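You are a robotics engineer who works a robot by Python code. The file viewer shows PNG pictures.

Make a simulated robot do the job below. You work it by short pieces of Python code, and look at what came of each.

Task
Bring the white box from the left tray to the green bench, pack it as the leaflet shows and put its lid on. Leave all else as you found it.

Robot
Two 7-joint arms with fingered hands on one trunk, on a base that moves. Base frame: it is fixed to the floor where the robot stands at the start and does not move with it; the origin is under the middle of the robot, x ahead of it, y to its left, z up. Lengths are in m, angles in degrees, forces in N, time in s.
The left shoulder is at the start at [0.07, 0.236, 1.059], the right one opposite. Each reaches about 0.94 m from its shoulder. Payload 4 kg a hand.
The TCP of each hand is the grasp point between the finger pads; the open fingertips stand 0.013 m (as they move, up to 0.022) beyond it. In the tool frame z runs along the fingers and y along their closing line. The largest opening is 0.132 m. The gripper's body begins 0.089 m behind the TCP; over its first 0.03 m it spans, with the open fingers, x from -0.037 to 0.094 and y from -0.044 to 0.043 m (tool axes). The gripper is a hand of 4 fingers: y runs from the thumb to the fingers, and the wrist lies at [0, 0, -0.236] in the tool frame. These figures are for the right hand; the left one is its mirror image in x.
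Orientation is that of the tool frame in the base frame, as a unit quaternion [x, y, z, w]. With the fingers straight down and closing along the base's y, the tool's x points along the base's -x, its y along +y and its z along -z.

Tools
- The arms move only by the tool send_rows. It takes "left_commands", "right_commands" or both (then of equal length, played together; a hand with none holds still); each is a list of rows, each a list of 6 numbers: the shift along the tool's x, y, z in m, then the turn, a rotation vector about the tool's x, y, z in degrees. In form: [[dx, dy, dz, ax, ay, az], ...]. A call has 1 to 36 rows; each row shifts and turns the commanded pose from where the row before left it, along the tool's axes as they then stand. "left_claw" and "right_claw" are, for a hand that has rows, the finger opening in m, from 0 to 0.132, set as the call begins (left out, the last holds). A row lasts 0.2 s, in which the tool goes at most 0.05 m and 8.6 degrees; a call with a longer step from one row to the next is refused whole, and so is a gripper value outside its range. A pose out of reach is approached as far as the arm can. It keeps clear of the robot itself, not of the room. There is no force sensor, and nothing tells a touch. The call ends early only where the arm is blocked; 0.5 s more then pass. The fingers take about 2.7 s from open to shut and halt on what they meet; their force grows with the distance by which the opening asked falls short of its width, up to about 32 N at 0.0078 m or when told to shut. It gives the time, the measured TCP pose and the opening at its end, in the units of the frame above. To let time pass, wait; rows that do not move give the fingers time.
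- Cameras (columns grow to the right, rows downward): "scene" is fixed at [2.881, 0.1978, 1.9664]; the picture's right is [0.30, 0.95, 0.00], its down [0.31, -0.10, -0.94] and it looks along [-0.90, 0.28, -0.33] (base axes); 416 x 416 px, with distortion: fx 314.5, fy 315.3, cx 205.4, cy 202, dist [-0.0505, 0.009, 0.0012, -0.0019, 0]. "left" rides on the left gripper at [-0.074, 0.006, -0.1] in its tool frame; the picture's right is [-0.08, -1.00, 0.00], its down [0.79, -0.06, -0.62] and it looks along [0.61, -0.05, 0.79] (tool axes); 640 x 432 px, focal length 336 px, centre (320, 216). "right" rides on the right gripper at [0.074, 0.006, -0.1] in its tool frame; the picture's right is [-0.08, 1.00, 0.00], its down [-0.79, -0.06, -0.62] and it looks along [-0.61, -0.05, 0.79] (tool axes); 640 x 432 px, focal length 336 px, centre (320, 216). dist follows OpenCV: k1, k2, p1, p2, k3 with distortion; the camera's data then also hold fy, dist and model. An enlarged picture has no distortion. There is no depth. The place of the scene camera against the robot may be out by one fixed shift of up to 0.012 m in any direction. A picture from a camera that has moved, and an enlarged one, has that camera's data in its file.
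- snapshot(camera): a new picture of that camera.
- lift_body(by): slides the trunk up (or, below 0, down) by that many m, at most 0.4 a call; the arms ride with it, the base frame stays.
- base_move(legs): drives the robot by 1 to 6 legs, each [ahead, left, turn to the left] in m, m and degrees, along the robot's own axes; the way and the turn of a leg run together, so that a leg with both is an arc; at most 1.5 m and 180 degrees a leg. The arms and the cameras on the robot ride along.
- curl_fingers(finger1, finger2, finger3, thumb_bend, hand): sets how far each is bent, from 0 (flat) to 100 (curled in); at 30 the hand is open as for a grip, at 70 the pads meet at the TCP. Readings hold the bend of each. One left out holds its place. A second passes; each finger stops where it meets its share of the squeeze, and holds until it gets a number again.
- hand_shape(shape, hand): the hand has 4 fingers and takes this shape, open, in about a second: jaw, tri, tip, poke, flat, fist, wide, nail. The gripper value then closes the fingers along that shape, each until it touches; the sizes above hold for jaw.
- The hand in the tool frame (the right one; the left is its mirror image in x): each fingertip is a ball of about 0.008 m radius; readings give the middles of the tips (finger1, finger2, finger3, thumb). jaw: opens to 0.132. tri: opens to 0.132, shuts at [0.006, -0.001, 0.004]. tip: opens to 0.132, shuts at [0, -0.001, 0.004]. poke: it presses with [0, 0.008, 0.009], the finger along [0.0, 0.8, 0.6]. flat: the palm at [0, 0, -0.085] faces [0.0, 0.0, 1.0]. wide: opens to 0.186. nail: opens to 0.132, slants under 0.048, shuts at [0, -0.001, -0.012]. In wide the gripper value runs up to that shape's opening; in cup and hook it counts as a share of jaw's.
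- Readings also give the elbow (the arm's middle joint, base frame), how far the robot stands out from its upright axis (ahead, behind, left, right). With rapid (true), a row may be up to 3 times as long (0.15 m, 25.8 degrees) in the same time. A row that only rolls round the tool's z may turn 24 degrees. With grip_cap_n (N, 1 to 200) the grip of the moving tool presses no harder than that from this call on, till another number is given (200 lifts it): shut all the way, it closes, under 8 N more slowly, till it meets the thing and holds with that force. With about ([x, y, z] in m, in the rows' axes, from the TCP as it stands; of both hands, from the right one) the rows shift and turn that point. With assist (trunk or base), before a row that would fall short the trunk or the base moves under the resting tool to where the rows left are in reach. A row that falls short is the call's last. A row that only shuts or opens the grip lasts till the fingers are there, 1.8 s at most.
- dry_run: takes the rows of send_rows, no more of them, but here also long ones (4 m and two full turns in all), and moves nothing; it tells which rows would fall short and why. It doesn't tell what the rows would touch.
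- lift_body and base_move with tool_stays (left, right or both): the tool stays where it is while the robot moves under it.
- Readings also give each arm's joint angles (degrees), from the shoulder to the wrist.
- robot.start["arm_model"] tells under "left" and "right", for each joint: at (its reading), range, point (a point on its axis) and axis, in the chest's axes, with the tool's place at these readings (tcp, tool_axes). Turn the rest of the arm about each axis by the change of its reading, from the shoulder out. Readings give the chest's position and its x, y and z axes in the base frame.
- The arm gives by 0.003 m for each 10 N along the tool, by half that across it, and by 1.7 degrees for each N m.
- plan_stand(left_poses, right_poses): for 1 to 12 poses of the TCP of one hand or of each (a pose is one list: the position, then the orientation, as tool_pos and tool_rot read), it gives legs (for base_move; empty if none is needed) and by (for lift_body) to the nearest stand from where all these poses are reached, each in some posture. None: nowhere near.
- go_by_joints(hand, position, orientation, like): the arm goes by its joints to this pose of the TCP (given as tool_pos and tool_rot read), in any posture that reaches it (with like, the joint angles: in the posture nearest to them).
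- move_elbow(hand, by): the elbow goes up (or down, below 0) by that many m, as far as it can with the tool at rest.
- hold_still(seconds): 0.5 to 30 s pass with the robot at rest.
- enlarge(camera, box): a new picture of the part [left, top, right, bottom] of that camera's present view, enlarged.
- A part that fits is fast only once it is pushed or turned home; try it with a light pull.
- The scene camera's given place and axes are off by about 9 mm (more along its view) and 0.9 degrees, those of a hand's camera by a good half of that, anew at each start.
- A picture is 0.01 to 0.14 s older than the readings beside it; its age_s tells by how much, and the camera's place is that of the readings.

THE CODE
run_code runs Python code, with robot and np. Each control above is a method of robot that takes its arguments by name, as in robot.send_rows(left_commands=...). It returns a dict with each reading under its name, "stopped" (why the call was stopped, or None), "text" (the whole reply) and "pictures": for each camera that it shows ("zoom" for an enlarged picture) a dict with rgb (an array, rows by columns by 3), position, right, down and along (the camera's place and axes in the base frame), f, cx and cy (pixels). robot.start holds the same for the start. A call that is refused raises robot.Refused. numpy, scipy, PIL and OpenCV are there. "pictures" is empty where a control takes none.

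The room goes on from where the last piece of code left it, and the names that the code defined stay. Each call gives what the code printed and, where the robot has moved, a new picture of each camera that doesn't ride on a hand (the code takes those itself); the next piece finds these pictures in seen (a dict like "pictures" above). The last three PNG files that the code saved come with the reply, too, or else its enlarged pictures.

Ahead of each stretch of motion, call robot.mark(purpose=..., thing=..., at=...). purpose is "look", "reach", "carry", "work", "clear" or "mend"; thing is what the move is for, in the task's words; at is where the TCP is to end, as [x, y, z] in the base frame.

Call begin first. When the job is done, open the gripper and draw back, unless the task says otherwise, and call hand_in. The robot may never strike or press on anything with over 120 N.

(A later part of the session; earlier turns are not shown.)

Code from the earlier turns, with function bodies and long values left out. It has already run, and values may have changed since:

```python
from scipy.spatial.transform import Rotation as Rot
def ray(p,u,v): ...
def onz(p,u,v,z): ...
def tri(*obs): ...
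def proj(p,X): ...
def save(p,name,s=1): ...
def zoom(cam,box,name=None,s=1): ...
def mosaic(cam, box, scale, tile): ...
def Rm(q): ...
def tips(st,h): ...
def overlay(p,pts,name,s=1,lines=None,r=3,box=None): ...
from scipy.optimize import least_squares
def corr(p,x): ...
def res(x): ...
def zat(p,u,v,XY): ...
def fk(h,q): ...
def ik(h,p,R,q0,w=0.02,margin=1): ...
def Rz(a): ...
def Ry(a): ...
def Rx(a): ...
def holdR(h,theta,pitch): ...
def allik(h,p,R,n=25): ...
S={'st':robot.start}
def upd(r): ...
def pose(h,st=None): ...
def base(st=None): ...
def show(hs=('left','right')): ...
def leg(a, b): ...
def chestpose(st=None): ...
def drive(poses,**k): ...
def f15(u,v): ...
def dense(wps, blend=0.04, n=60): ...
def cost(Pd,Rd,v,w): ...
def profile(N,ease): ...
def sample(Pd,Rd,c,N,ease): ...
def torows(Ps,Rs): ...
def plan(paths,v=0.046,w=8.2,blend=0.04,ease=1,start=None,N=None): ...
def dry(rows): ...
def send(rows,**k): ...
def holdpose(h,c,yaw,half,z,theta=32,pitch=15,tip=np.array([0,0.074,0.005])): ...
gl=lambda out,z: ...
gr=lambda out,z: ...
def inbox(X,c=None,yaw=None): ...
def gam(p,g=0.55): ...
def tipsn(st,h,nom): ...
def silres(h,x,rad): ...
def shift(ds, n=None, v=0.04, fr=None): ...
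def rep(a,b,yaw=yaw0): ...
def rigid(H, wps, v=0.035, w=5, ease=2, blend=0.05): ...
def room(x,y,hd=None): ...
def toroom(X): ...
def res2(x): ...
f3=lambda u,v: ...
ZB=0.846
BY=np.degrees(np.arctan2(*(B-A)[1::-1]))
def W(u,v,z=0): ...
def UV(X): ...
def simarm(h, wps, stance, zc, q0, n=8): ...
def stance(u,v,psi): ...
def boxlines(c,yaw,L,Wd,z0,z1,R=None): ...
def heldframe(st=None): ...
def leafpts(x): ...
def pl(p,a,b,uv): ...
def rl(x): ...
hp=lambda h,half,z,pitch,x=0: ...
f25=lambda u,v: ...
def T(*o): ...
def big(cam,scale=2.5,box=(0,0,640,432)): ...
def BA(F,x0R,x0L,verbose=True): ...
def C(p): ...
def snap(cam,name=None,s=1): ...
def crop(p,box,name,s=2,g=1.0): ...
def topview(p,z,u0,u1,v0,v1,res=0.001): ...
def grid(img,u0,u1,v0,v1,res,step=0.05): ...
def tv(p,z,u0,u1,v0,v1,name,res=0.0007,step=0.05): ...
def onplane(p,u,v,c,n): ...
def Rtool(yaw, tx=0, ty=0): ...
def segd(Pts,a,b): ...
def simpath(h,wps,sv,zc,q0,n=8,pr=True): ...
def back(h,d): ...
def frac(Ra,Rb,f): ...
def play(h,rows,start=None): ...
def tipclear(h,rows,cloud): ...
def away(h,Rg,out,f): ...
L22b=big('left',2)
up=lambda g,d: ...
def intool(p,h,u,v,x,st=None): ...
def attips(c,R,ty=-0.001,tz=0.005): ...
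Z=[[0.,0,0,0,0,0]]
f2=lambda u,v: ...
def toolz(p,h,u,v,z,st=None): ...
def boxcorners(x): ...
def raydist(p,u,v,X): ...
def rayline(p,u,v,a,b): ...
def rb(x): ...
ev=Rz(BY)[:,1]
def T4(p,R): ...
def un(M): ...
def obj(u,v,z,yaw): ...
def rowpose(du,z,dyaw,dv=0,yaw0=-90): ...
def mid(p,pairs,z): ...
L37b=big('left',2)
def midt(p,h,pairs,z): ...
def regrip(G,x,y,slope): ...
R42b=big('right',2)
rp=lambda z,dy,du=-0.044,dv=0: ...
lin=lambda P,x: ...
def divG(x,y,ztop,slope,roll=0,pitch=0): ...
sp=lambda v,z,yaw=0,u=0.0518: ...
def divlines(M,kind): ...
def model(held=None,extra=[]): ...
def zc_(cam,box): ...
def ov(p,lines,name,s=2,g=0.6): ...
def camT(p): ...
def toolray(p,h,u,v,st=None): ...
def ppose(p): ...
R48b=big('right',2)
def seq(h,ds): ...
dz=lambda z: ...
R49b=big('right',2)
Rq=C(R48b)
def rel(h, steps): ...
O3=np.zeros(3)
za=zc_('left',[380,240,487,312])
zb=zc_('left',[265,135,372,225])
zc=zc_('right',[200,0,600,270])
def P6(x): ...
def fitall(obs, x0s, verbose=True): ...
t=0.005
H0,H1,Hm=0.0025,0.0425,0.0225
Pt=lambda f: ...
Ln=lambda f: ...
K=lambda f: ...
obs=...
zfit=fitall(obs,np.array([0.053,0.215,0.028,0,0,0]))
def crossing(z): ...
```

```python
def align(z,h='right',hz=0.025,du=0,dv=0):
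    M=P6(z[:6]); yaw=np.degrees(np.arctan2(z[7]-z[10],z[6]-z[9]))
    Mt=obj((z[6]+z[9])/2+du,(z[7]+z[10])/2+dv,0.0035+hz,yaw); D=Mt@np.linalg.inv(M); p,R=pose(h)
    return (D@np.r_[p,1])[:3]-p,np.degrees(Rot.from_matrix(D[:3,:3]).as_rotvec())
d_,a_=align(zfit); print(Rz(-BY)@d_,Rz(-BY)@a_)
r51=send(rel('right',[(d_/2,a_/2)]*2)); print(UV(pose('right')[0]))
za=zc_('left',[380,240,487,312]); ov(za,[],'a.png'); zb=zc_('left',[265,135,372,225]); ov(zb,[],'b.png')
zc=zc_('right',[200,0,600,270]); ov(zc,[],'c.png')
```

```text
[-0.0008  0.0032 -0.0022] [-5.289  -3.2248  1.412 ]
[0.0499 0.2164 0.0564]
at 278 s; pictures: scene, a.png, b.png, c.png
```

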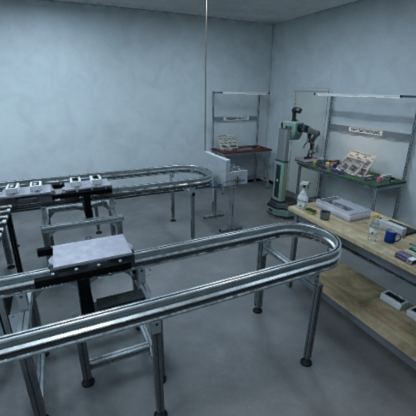

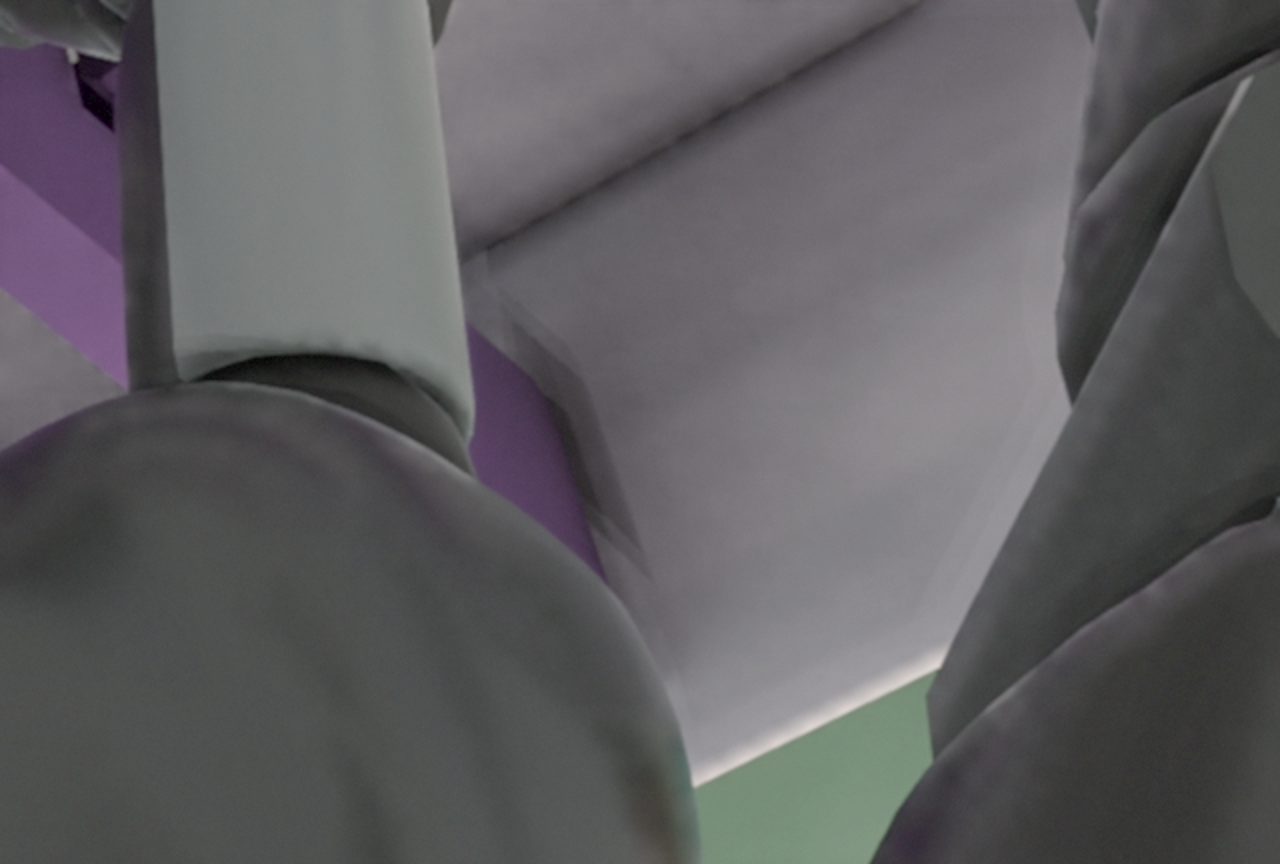

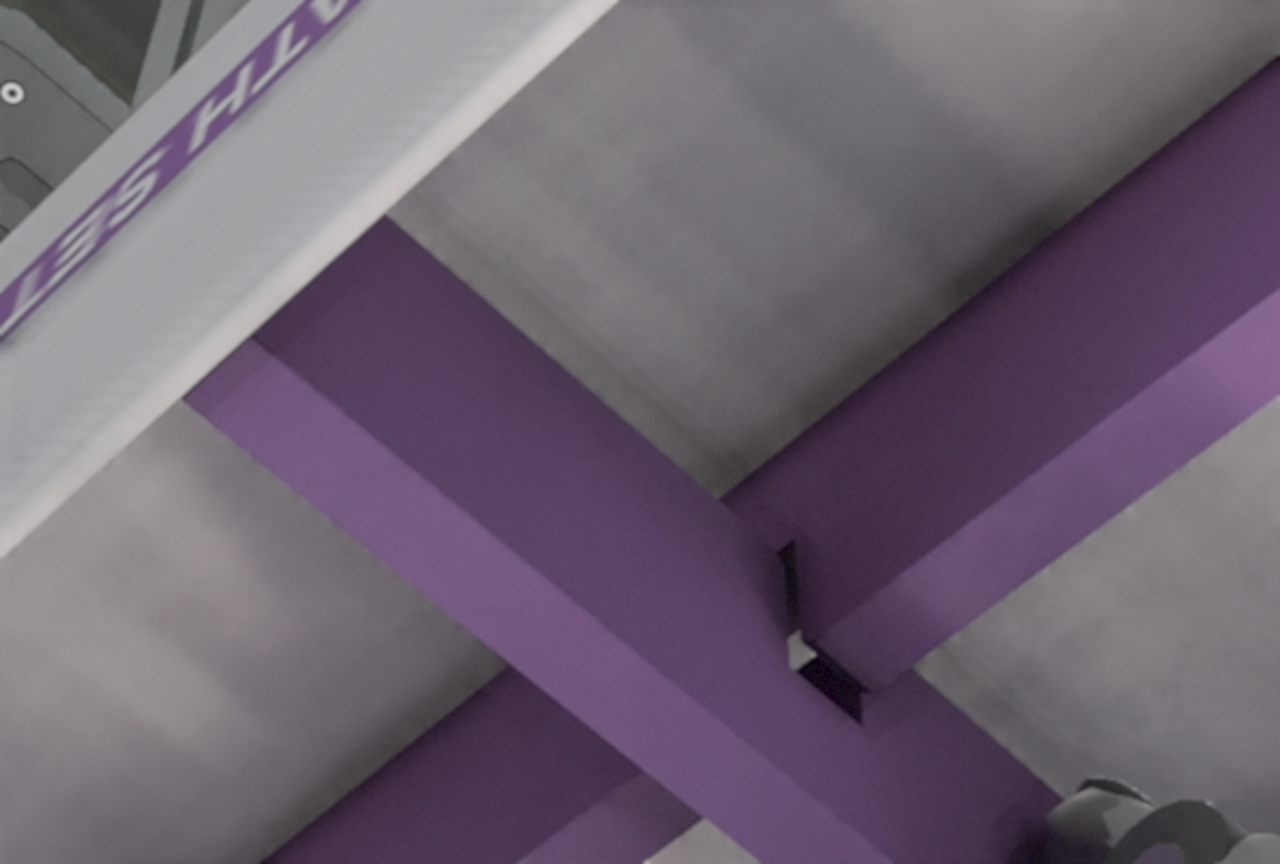

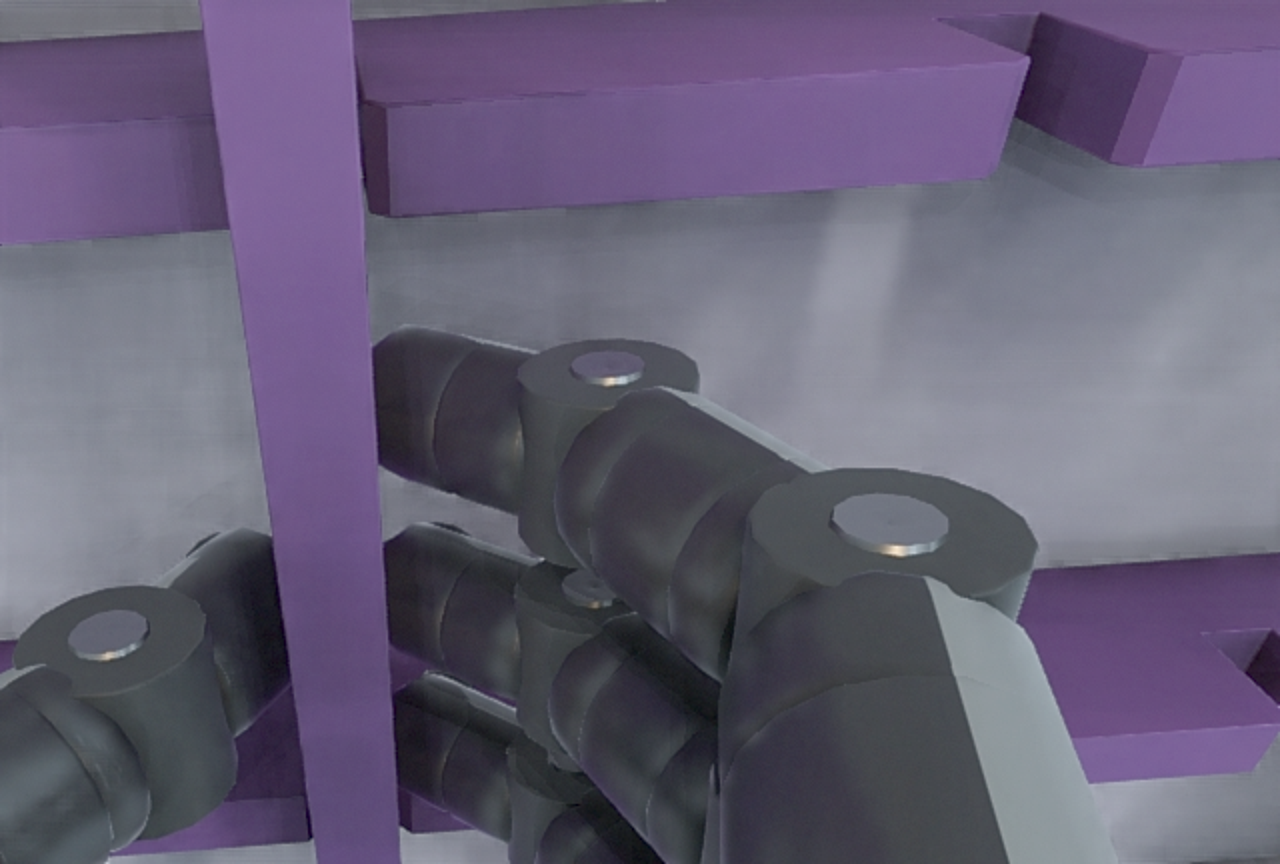

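```python
sTB=K(lambda c,sw,L,hs,pit:[[-L,t,H1],[L,t,H1]]);sTF=K(lambda c,sw,L,hs,pit:[[-L,-t,H1],[L,-t,H1]]);sBB=K(lambda c,sw,L,hs,pit:[[-L,t,H0],[L,t,H0]])
lE=lambda x,z:K(lambda c,sw,L,hs,pit:[[x,0,z],[x,0.2,z]])
ch=lambda x,n,s:K(lambda c,sw,L,hs,pit:[x,-n*pit+s*(sw+c),H1]); chb=lambda x,n,s:K(lambda c,sw,L,hs,pit:[x,-n*pit+s*sw,H1-c]); sb=lambda x,n,s:K(lambda c,sw,L,hs,pit:[x,-n*pit+s*sw,Hm])
ss=lambda a,b:K(lambda c,sw,L,hs,pit:[a*hs+b*sw,t,Hm])
obs=[(zb,(270,358),'s','p',K(lambda c,sw,L,hs,pit:[-L+c,t,H1])),(zb,(201,414),'s','p',K(lambda c,sw,L,hs,pit:[-L+c,-t,H1])),(zb,(793,669),'s','p',ss(-1,-1)),(zb,(862,724),'s','p',ss(-1,1)),
(zb,(386,216),'s','l',sBB),(zb,(1060,797),'s','l',sBB),(zb,(755,863),'s','l',sTF),(za,(470,325),'s','l',sBB),(za,(0,165),'s','l',sTB),(za,(0,290),'s','l',sTF),(za,(128,388),'s','l',sTF),(za,(82,104),'s','p',ss(1,-1)),(za,(548,398),'s','p',K(lambda c,sw,L,hs,pit:[L,t,H0+c])),
(zc,(202,0),'s','l',sTB),(zc,(317,863),'s','l',sTB),(zc,(352,0),'s','l',sTF),(zc,(401,863),'s','l',sTF),
(zb,(817,637),'o','p',ch(-t,0,1)),(zb,(882,688),'o','p',ch(t,0,1)),(zb,(794,540),'o','p',sb(-t,0,1)),(zb,(1279,397),'o','l',lE(t,H1)),(zb,(1279,56),'o','l',lE(-t,H0)),(zb,(262,863),'o','l',lE(-t,H0)),
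(zc,(304,799),'o','p',ch(t,0,1)),(zc,(308,840),'o','p',ch(-t,0,1)),(zc,(412,833),'o','p',ch(-t,0,-1)),(zc,(1255,771),'o','p',ch(-t,1,1)),(zc,(1275,630),'o','p',sb(t,1,-1)),(zc,(1279,554),'o','l',lE(t,H0)),
(zc,(387,103),'i','p',ch(t,0,-1)),(zc,(386,215),'i','p',ch(-t,0,-1)),(zc,(1184,54),'i','p',ch(t,1,-1)),(zc,(1142,166),'i','p',ch(-t,1,-1)),(zc,(1148,52),'i','p',chb(t,1,-1)),(zc,(1110,163),'i','p',chb(-t,1,-1)),(zc,(1041,13),'i','p',sb(t,1,-1)),(zc,(937,19),'i','p',sb(t,1,1)),(zc,(0,42),'i','l',lE(t,H0))]
zfit=fitall(obs,np.array([0.053,0.215,0.028,0,0,0])); crossing(zfit)
```

```text
short [0.0531 0.216  0.0285] [0.0933 0.0321 0.7088] inner [ 0.0917  0.2171 -0.0179] outer [ 0.0101  0.215  -0.2308]
cam [ 1.1979 -0.0232  0.7313] [0.0019 0.0033 0.013 ] dims [0.0022 0.0055 0.1225 0.0436 0.072 ]
[  -0.2   -2.1   -0.8    1.3   -0.1   -0.4    0.3    1.1    0.1   -0.5   -1.    -0.7   -0.6   -0.6    0.5    1.1    1.    -1.5    0.1   -1.4   -0.9    1.8
    3.    -0.3   -1.1   -1.8    0.3    0.7    1.    -1.4    1.3    1.2   -0.7   -5.9    0.4   -0.3    4.2   -1.1 -150.4   25.4 -145.     6.5    4.7   -4.
   -2.4   -2.2    0.5    1.7   -1.4    1.5    1.5    0.5   -2.1   -0.1    0.6    1.2    0.9    0.6    0.7   -0.6    4.8   -0.1    2.9    1.2    2.2    8.7
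   -0.    -0.5    0.2   -0.4   -2.5   -0.9   -1.5    0.     0.1    0.1    0.     0.     0.1   -1.     0.4    0.5   -0.1]
inner du(legs) 5.03  dv(slot top) -0.66  dv(bottom) -0.63  height over seat 25.0
outer du(legs) -0.72  dv(slot top) 0.39  dv(bottom) 0.43  height over seat 25.1
at 278 s; pictures: none, as the robot has not moved
```

```python
obs=[(o if o[1] not in[(1255,771),(1275,630)] else (o[0],o[1],'o','p',ch(-t,2,1) if o[1][0]==1255 else sb(t,2,-1))) for o in obs]
zfit=fitall(obs,np.array([0.053,0.215,0.028,0,0,0])); crossing(zfit)
```

```text
short [0.0537 0.2157 0.0279] [ 0.2302 -0.0073  0.7113] inner [0.0981 0.2152 0.2566] outer [ 0.0101  0.215  -0.2239]
cam [-0.6464  0.2364  0.6806] [ 0.002  -0.0034  0.0033] dims [0.0021 0.0056 0.1227 0.0438 0.0727]
[-0.3 -2.1 -0.8  1.2 -0.2 -0.5  0.6  1.5  0.  -0.5 -1.  -0.5 -0.4 -0.5  0.6  1.   1.1 -1.5 -0.1 -0.8  0.1  0.5  0.8 -0.4 -1.2 -1.9  0.2  1.   0.6 -1.6  1.1
  1.1 -0.9 -2.1 -0.   1.  -0.6  0.4  0.  -1.5  2.3  0.8 -1.4  0.4 -0.4  2.4  1.1 -0.6 -0.8 -1.3  0.7 -0.8 -1.2 -1.9 -0.   0.6  0.4  0.5  0.4  0.5 -2.6  0.9
  2.7  1.4 -2.3  2.2  0.5 -0.4  0.1 -0.2 -2.3 -0.6 -0.1  0.1  0.1 -0.   0.  -0.   0.1  0.3 -0.   0.5 -0.1]
inner du(legs) -0.73  dv(slot top) 0.93  dv(bottom) 1.01  height over seat 24.4
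outer du(legs) -0.21  dv(slot top) -0.01  dv(bottom) 0.07  height over seat 24.4
at 278 s; pictures: none, as the robot has not moved
```

```python
d_,a_=align(zfit,hz=0.0234); print(Rz(-BY)@d_,Rz(-BY)@a_)
robot.mark(purpose='work',thing='short divider',at=(pose('right')[0]+dz(-0.0244)).tolist())
z0=UV(pose('right')[0])
r52=send(rel('right',[(d_,a_)]+[(dz(-0.0028),O3)]*4)); print(UV(pose('right')[0])-z0)
zb=zc_('left',[265,135,425,243]); ov(zb,[],'b.png')
zc=zc_('right',[200,0,600,270]); ov(zc,[],'c.png')
```

```text
[ 0.0005 -0.0004 -0.001 ] [-0.2302  0.0057 -0.6133]
[ 0.0005 -0.0006 -0.0099]
at 280 s; pictures: scene, b.png, c.png
```

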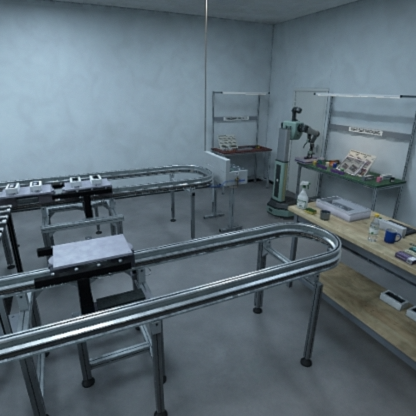

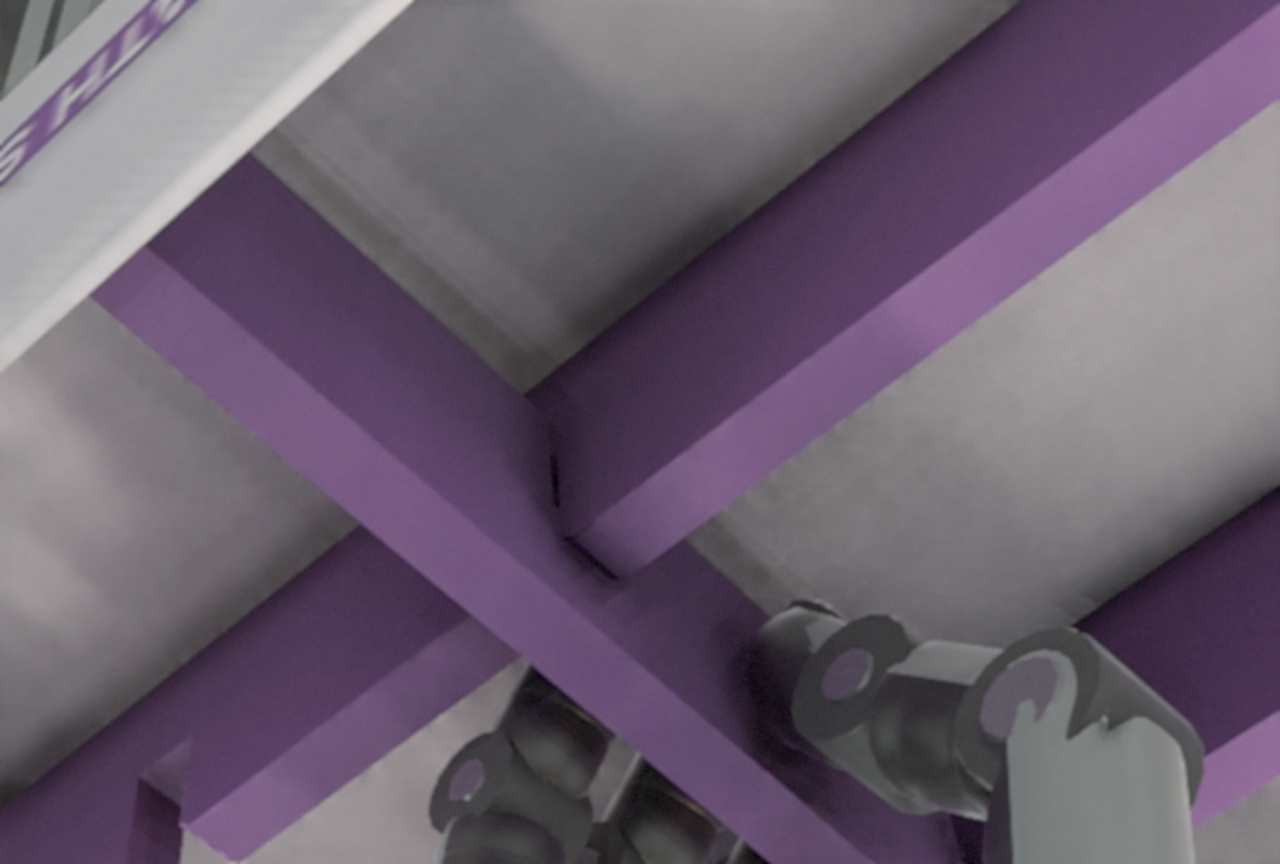

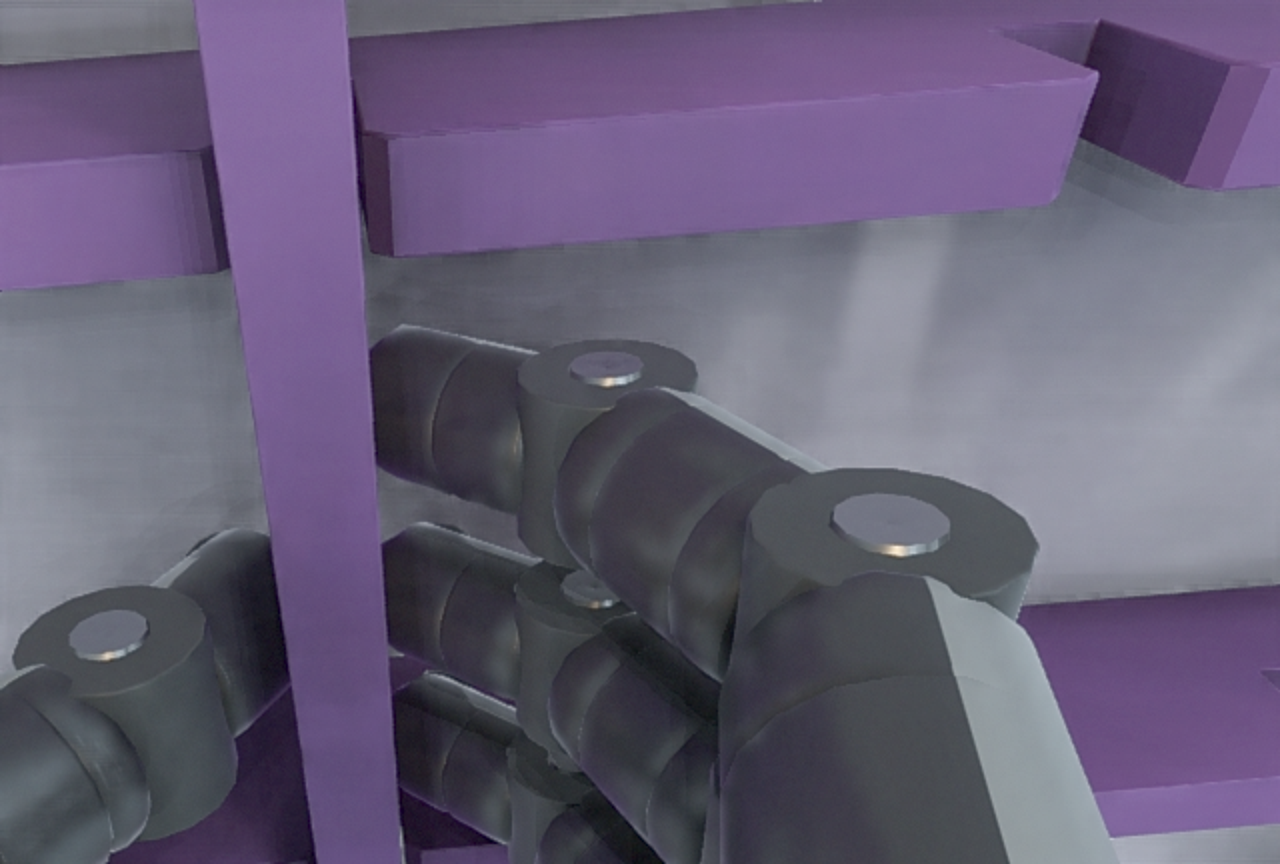

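```python
r53=send(rel('right',[(dz(-0.003),O3)]*2)); z1=UV(pose('right')[0])-z0; print(z1)
if z1[2]<-0.0135:
    r53=send(rel('right',[(dz(-0.003),O3)]*3)); print(UV(pose('right')[0])-z0)
zb=zc_('left',[265,135,425,243]); ov(zb,[],'b.png')
zc=zc_('right',[200,0,600,270]); ov(zc,[],'c.png')
```

```text
[ 0.0016  0.0009 -0.0173]
[ 0.002  -0.0008 -0.0218]
at 282 s; pictures: scene, b.png, c.png
```

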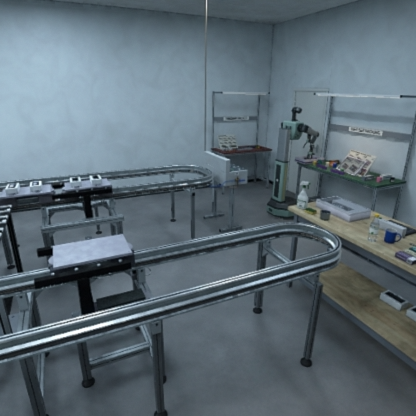

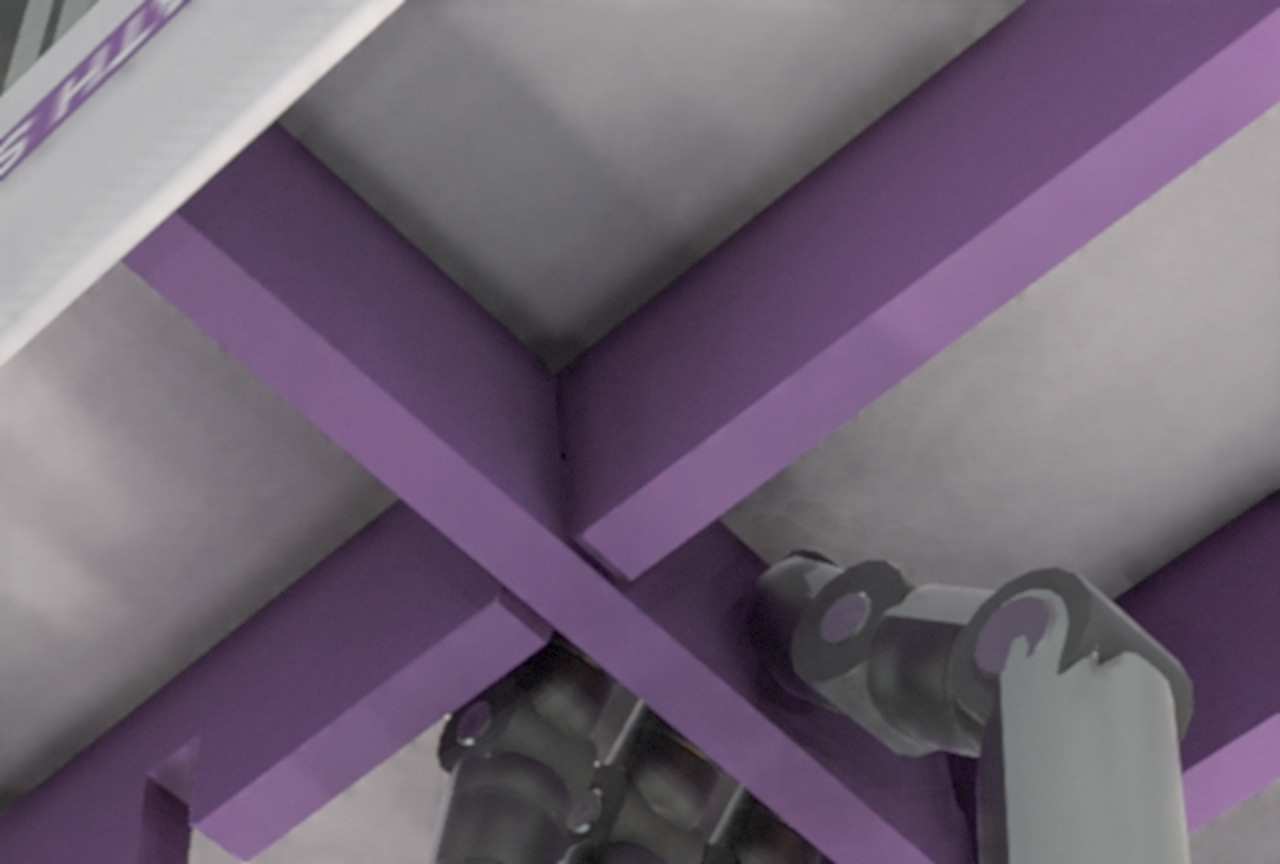

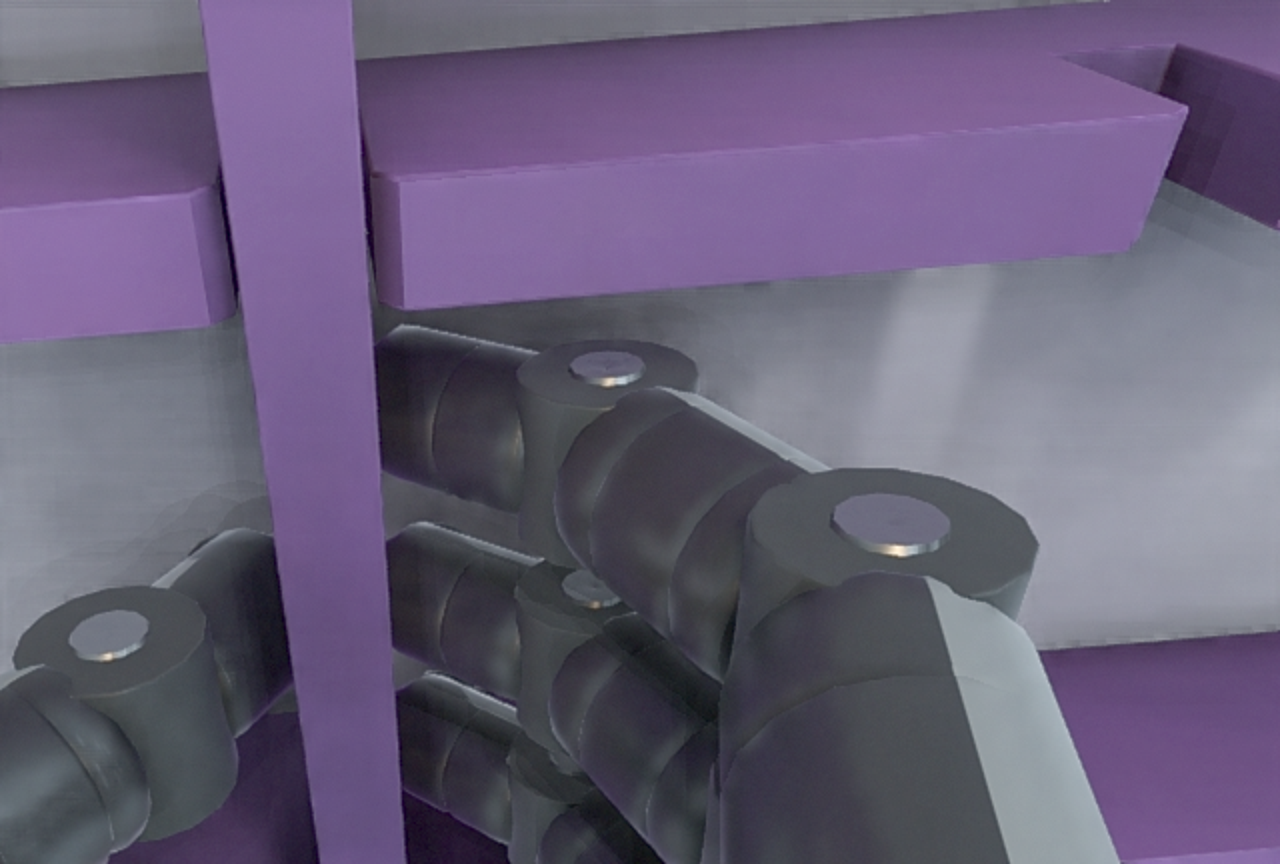

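```python
m1=mid(C(R42b),[((338,0),(370,0)),((401,391),(419,388))],0.0425); m2=mid(C(L37b),[((402,0),(441,0)),((396,226),(430,222))],0.0425); print(m1,m2)
e_=mid(C(L22b),[((10,252),(46,255))],0.0425); print(e_)
ys=np.degrees(np.arctan2(*(e_[0]-m1[1])[::-1])); cs=(e_[0]+m1[1])/2; print(ys,cs,np.linalg.norm(e_[0]-m1[1]))
robot.mark(purpose='clear',thing='short divider',at=(pose('right')[0]+dz(0.09)).tolist())
r54=upd(robot.send_rows(right_commands=rel('right',[(dz(0.004),O3)])['right_commands']+Z*2,right_claw=0.026)); print(UV(pose('right')[0]),r54['right_grip_width'])
g=attips(W(*cs,0.027),Rtool(ys)); p0,R0_=pose('right')
rows=plan({'right':[(p0+dz(0.085),R0_),(W(0.2,0.16,0.135),Rtool(ys/3)),up(g,0.06)]},blend=0.035); d=dry(rows)
robot.mark(purpose='reach',thing='short divider',at=g[0].tolist())
r55=send(rows); print(UV(pose('right')[0]))
R55b=big('right',2);L55b=big('left',2); save(R55b,'r.png');save(L55b,'l.png')
```

```text
[[0.5158 0.0652]
 [0.3697 0.0892]] [[0.4655 0.0721]
 [0.5251 0.0623]]
[[0.609  0.0477]]
-9.857375231023214 [0.4893 0.0685] 0.24287405417834276
[0.051  0.2162 0.0345] 0.0211
13 rows: every row is in reach
right fingertips at the last pose, as now bent (base frame): [[-1.136, 3.383, 0.932], [-1.159, 3.385, 0.932], [-1.182, 3.385, 0.932], [-1.157, 3.422, 0.934]]
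[0.4884 0.0665 0.0893]
at 287 s; pictures: scene, r.png, l.png
```

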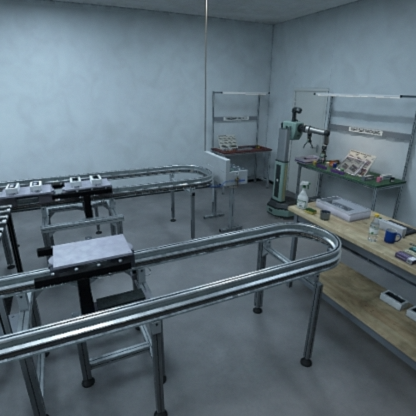

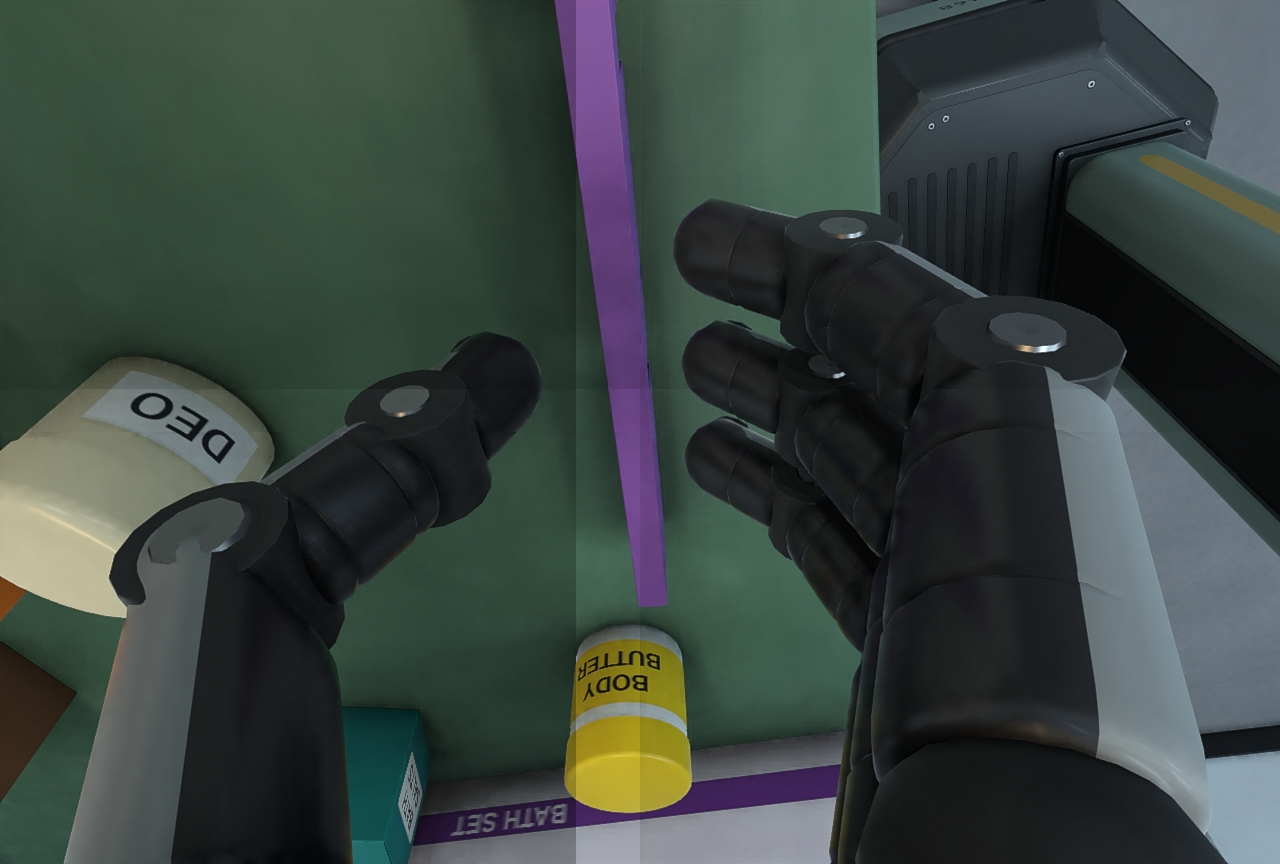

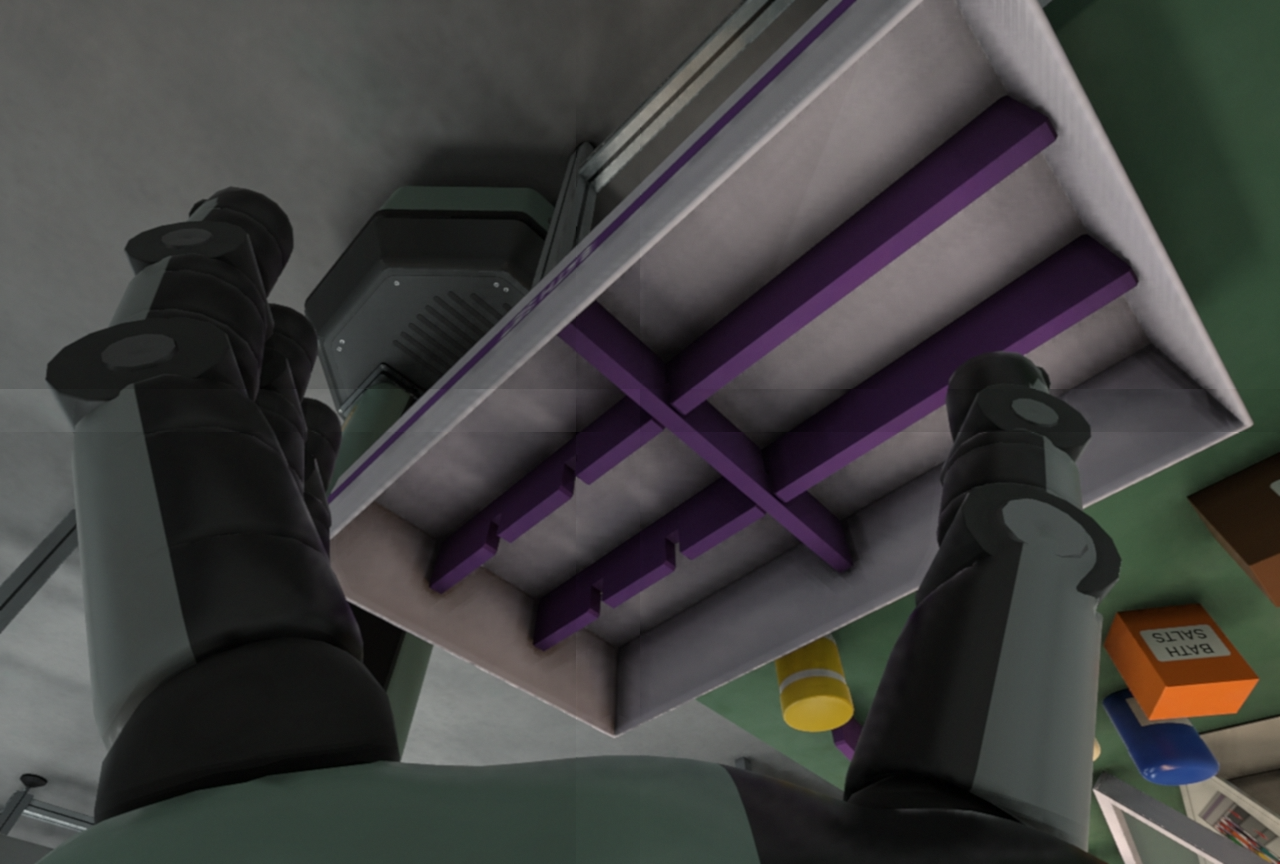

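```python
show()
Rq=C(R55b)
m=mid(Rq,[((555,0),(608,0)),((639,606),(667,605))],0.0425); ys=np.degrees(np.arctan2(*(m[0]-m[1])[::-1])); print(m,ys)
d1=Rz(ys)[:2,0]; print('centre from end',m[1]+d1*0.1235,'slot edges',UV(onz(Rq,621,62,ZB+0.0025)),UV(onz(Rq,650,365,ZB+0.0025)))
Lq=C(L55b)
zo=zc_('left',[205,205,405,340]); 
Ls=divlines(obj(0.0095,0.2147,0.0035,90),'long')+divlines(obj(0.0975,0.2147,0.0035,90),'long')+divlines(obj(0.0535,0.2153,0.0035,0),'short')
ov(zo,Ls,'a.png')
```

```text
left [-1.7686, 3.5523, 1.0634] [0.938, -0.346, 0.001, 0.003] w 0.1319 q [101.1, 24.3, -124.3, 80.3, -62.3, 14.8, -82.2] elb [-1.8966, 3.3197, 1.4992]
right [-1.1584, 3.4012, 0.9353] [1.0, -0.015, -0.003, 0.003] w 0.0254 q [83.0, 70.9, -122.6, 112.4, -53.5, -15.8, -43.1] elb [-0.9716, 3.2661, 1.4196]
base [-1.4899, 2.9857, 98.5] chest [-1.4882, 2.9868, 1.4497] out [0.682, 0.288, 0.438, 0.634] t 286.5
[[0.5452 0.0602]
 [0.3659 0.0892]] -9.194753846740706
centre from end [0.4878 0.0695] slot edges [0.5274 0.0581 0.0025] [0.4387 0.0721 0.0025]
at 287 s; pictures: a.png
```

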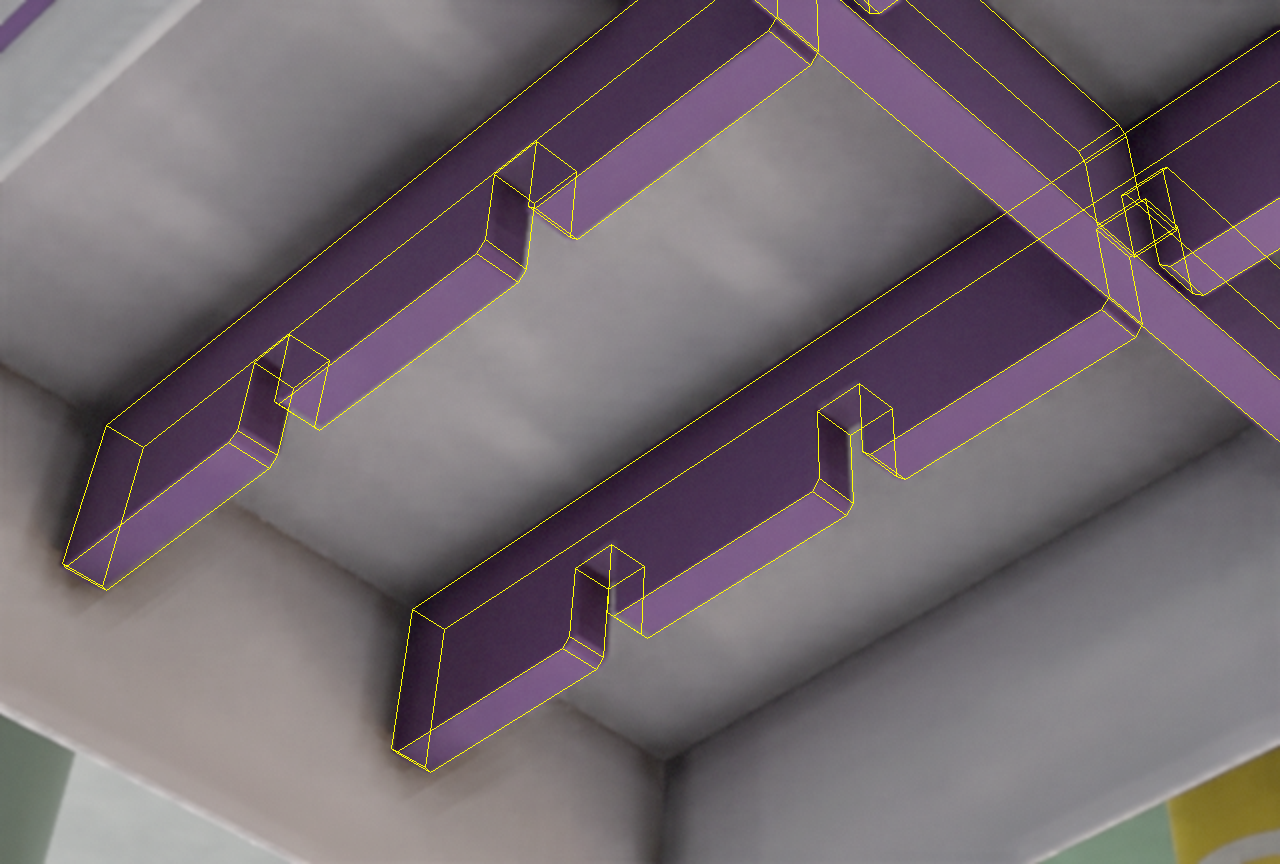

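```python
import inspect
show()
print(S.keys())
```

```text
left [-1.7686, 3.5523, 1.0634] [0.938, -0.346, 0.001, 0.003] w 0.1319 q [101.1, 24.3, -124.3, 80.3, -62.3, 14.8, -82.2] elb [-1.8966, 3.3197, 1.4992]
right [-1.1584, 3.4012, 0.9353] [1.0, -0.015, -0.003, 0.003] w 0.0254 q [83.0, 70.9, -122.6, 112.4, -53.5, -15.8, -43.1] elb [-0.9716, 3.2661, 1.4196]
base [-1.4899, 2.9857, 98.5] chest [-1.4882, 2.9868, 1.4497] out [0.682, 0.288, 0.438, 0.634] t 286.5
dict_keys(['st', 'xright', 'xleft', 'li', 'lo'])
at 287 s; pictures: none, as the robot has not moved
```

```python
R56=C(big('right',2)); L56=C(big('left',2))
save(R56,'/tmp/a.png'); save(L56,'/tmp/b.png'); snap('scene','/tmp/c.png',2)
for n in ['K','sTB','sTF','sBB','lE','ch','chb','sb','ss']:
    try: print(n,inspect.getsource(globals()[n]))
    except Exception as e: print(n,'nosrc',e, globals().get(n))
```

```text
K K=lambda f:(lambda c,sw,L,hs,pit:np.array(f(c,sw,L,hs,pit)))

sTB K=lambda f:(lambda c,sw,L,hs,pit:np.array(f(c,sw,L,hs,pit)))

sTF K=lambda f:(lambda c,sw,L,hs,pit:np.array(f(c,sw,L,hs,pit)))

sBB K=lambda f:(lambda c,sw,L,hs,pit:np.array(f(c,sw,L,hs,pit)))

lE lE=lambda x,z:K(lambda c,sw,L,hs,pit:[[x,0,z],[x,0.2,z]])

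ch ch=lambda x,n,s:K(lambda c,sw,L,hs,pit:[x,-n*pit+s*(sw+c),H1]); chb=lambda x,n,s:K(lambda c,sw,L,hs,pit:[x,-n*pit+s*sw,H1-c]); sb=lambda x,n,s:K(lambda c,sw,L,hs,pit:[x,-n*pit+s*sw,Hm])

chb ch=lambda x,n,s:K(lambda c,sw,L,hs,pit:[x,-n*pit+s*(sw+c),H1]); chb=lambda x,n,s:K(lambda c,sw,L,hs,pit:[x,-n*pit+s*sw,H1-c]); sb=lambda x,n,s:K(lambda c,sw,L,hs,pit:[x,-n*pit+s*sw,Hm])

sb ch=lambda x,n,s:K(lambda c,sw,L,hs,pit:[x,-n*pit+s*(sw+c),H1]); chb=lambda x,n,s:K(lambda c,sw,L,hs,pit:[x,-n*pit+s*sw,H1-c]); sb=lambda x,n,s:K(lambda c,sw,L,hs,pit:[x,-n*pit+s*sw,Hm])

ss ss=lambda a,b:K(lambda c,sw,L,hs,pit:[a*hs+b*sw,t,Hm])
at 287 s; pictures: a.png, b.png, c.png
```

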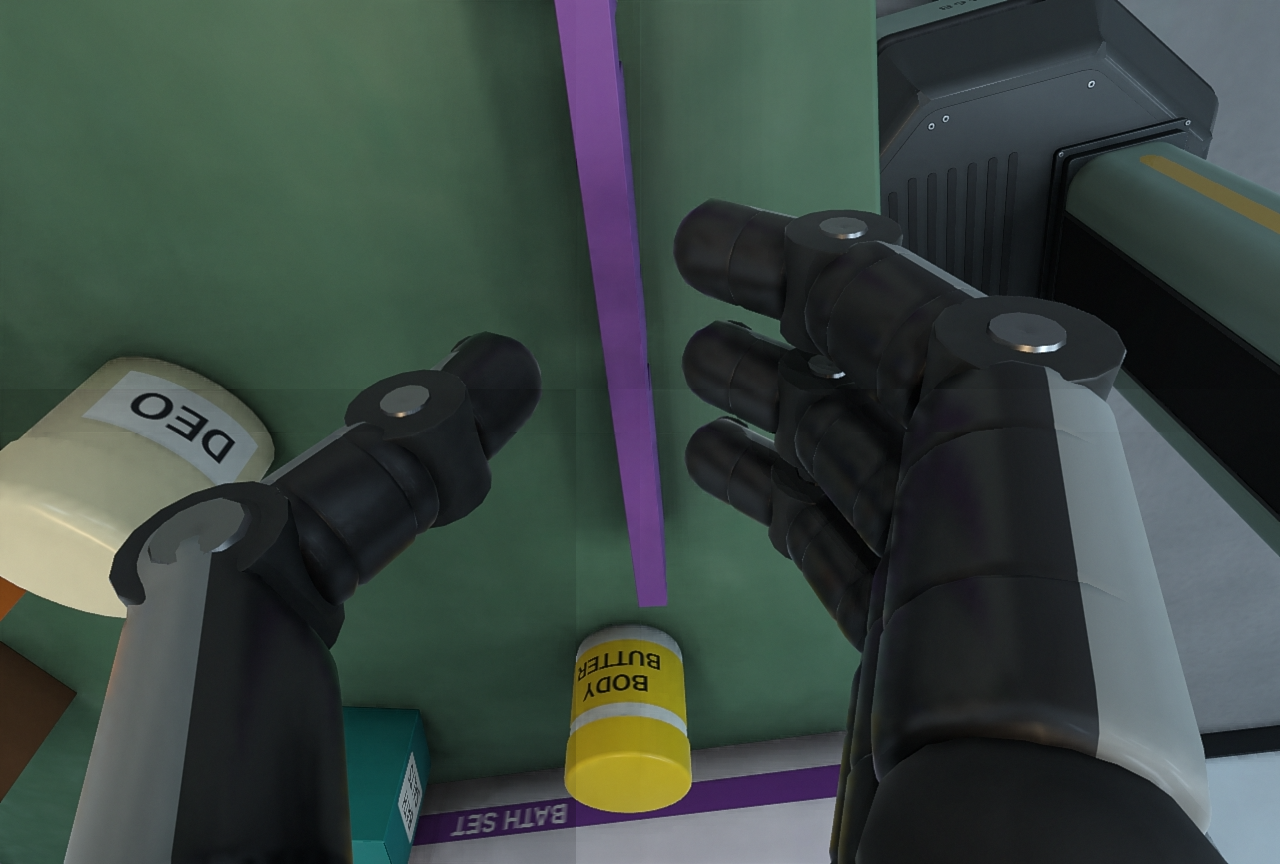

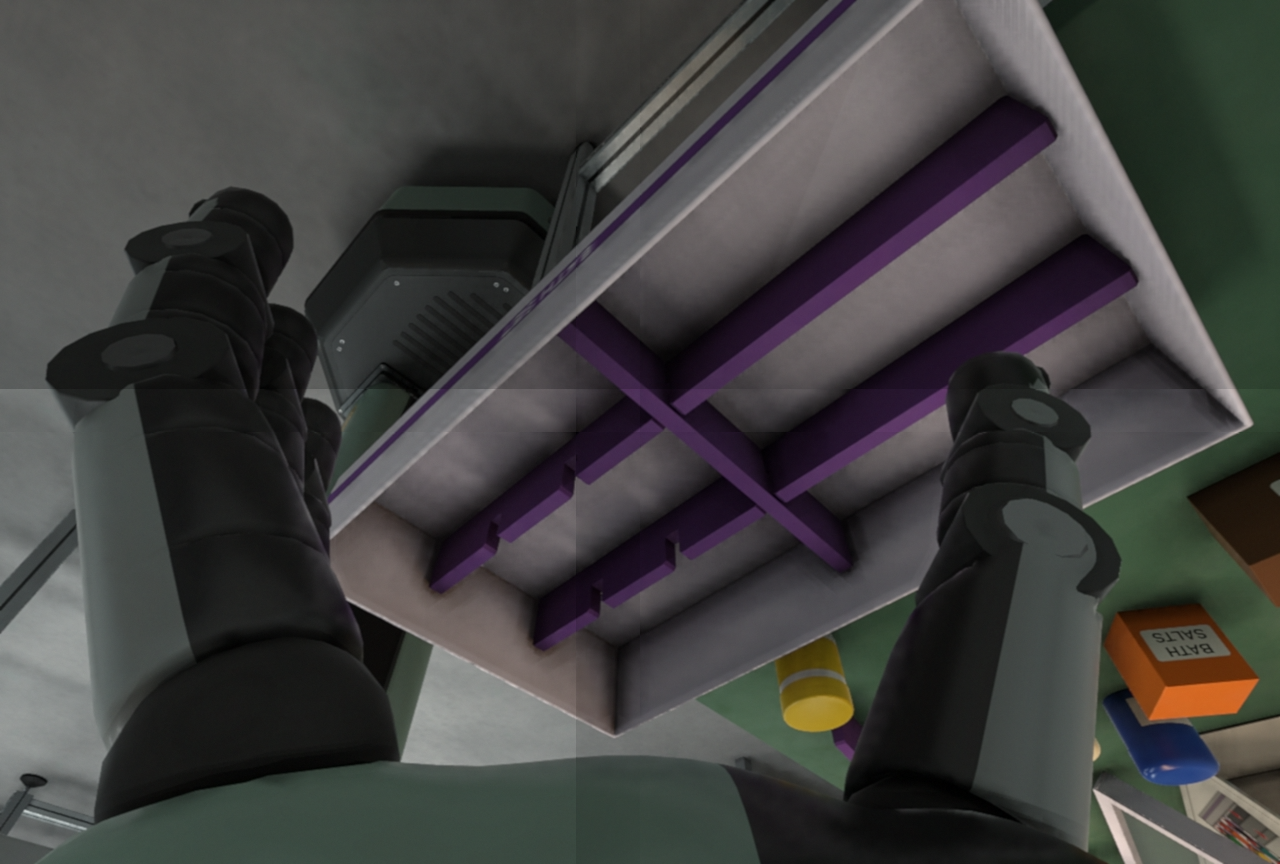

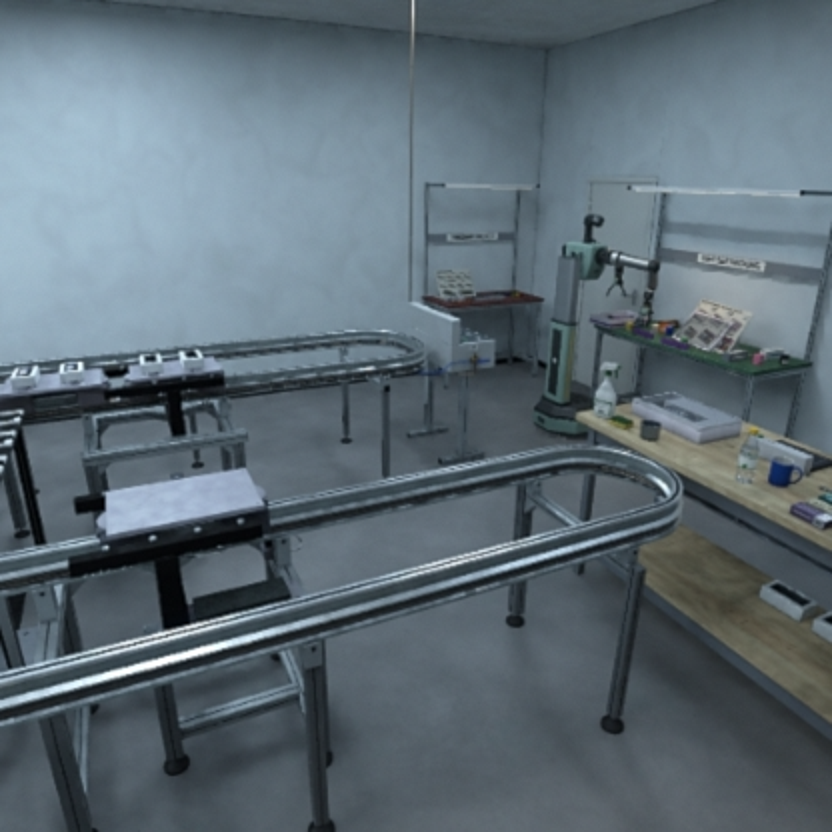

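```python
g=attips(W(0.4885,0.0692,0.027),Rtool(-9.2))
robot.mark(purpose='reach',thing='short divider',at=[float(x) for x in g[0]])
rows=plan({'right':[g]},v=0.025,ease=1)
send(rows)
print(UV(pose('right')[0]),UV(g[0]))
send({'right_commands':[[0]*6]},right_claw=0.0,grip_cap_n=25)
show(('right',)); print(S['st']['right_fingertips'])
R57=C(big('right',2)); save(R57,'/tmp/a.png')
```

```text
[0.4896 0.0699 0.0319] [0.4883 0.0682 0.032 ]
right [-1.1575, 3.4048, 0.8779] [1.0, -0.015, 0.001, 0.002] w 0.0057 q [73.3, 65.6, -121.0, 104.3, -45.8, -17.3, -46.1] elb [-0.9856, 3.2862, 1.3866]
base [-1.4899, 2.9857, 98.5] chest [-1.4882, 2.9869, 1.4498] out [0.682, 0.288, 0.438, 0.621] t 289.6
[[0.0229, 0.0111, 0.0051], [0.0003, 0.0108, 0.0055], [-0.0229, 0.0108, 0.0054], [0.0006, -0.0115, 0.003]]
at 290 s; pictures: scene, a.png
```

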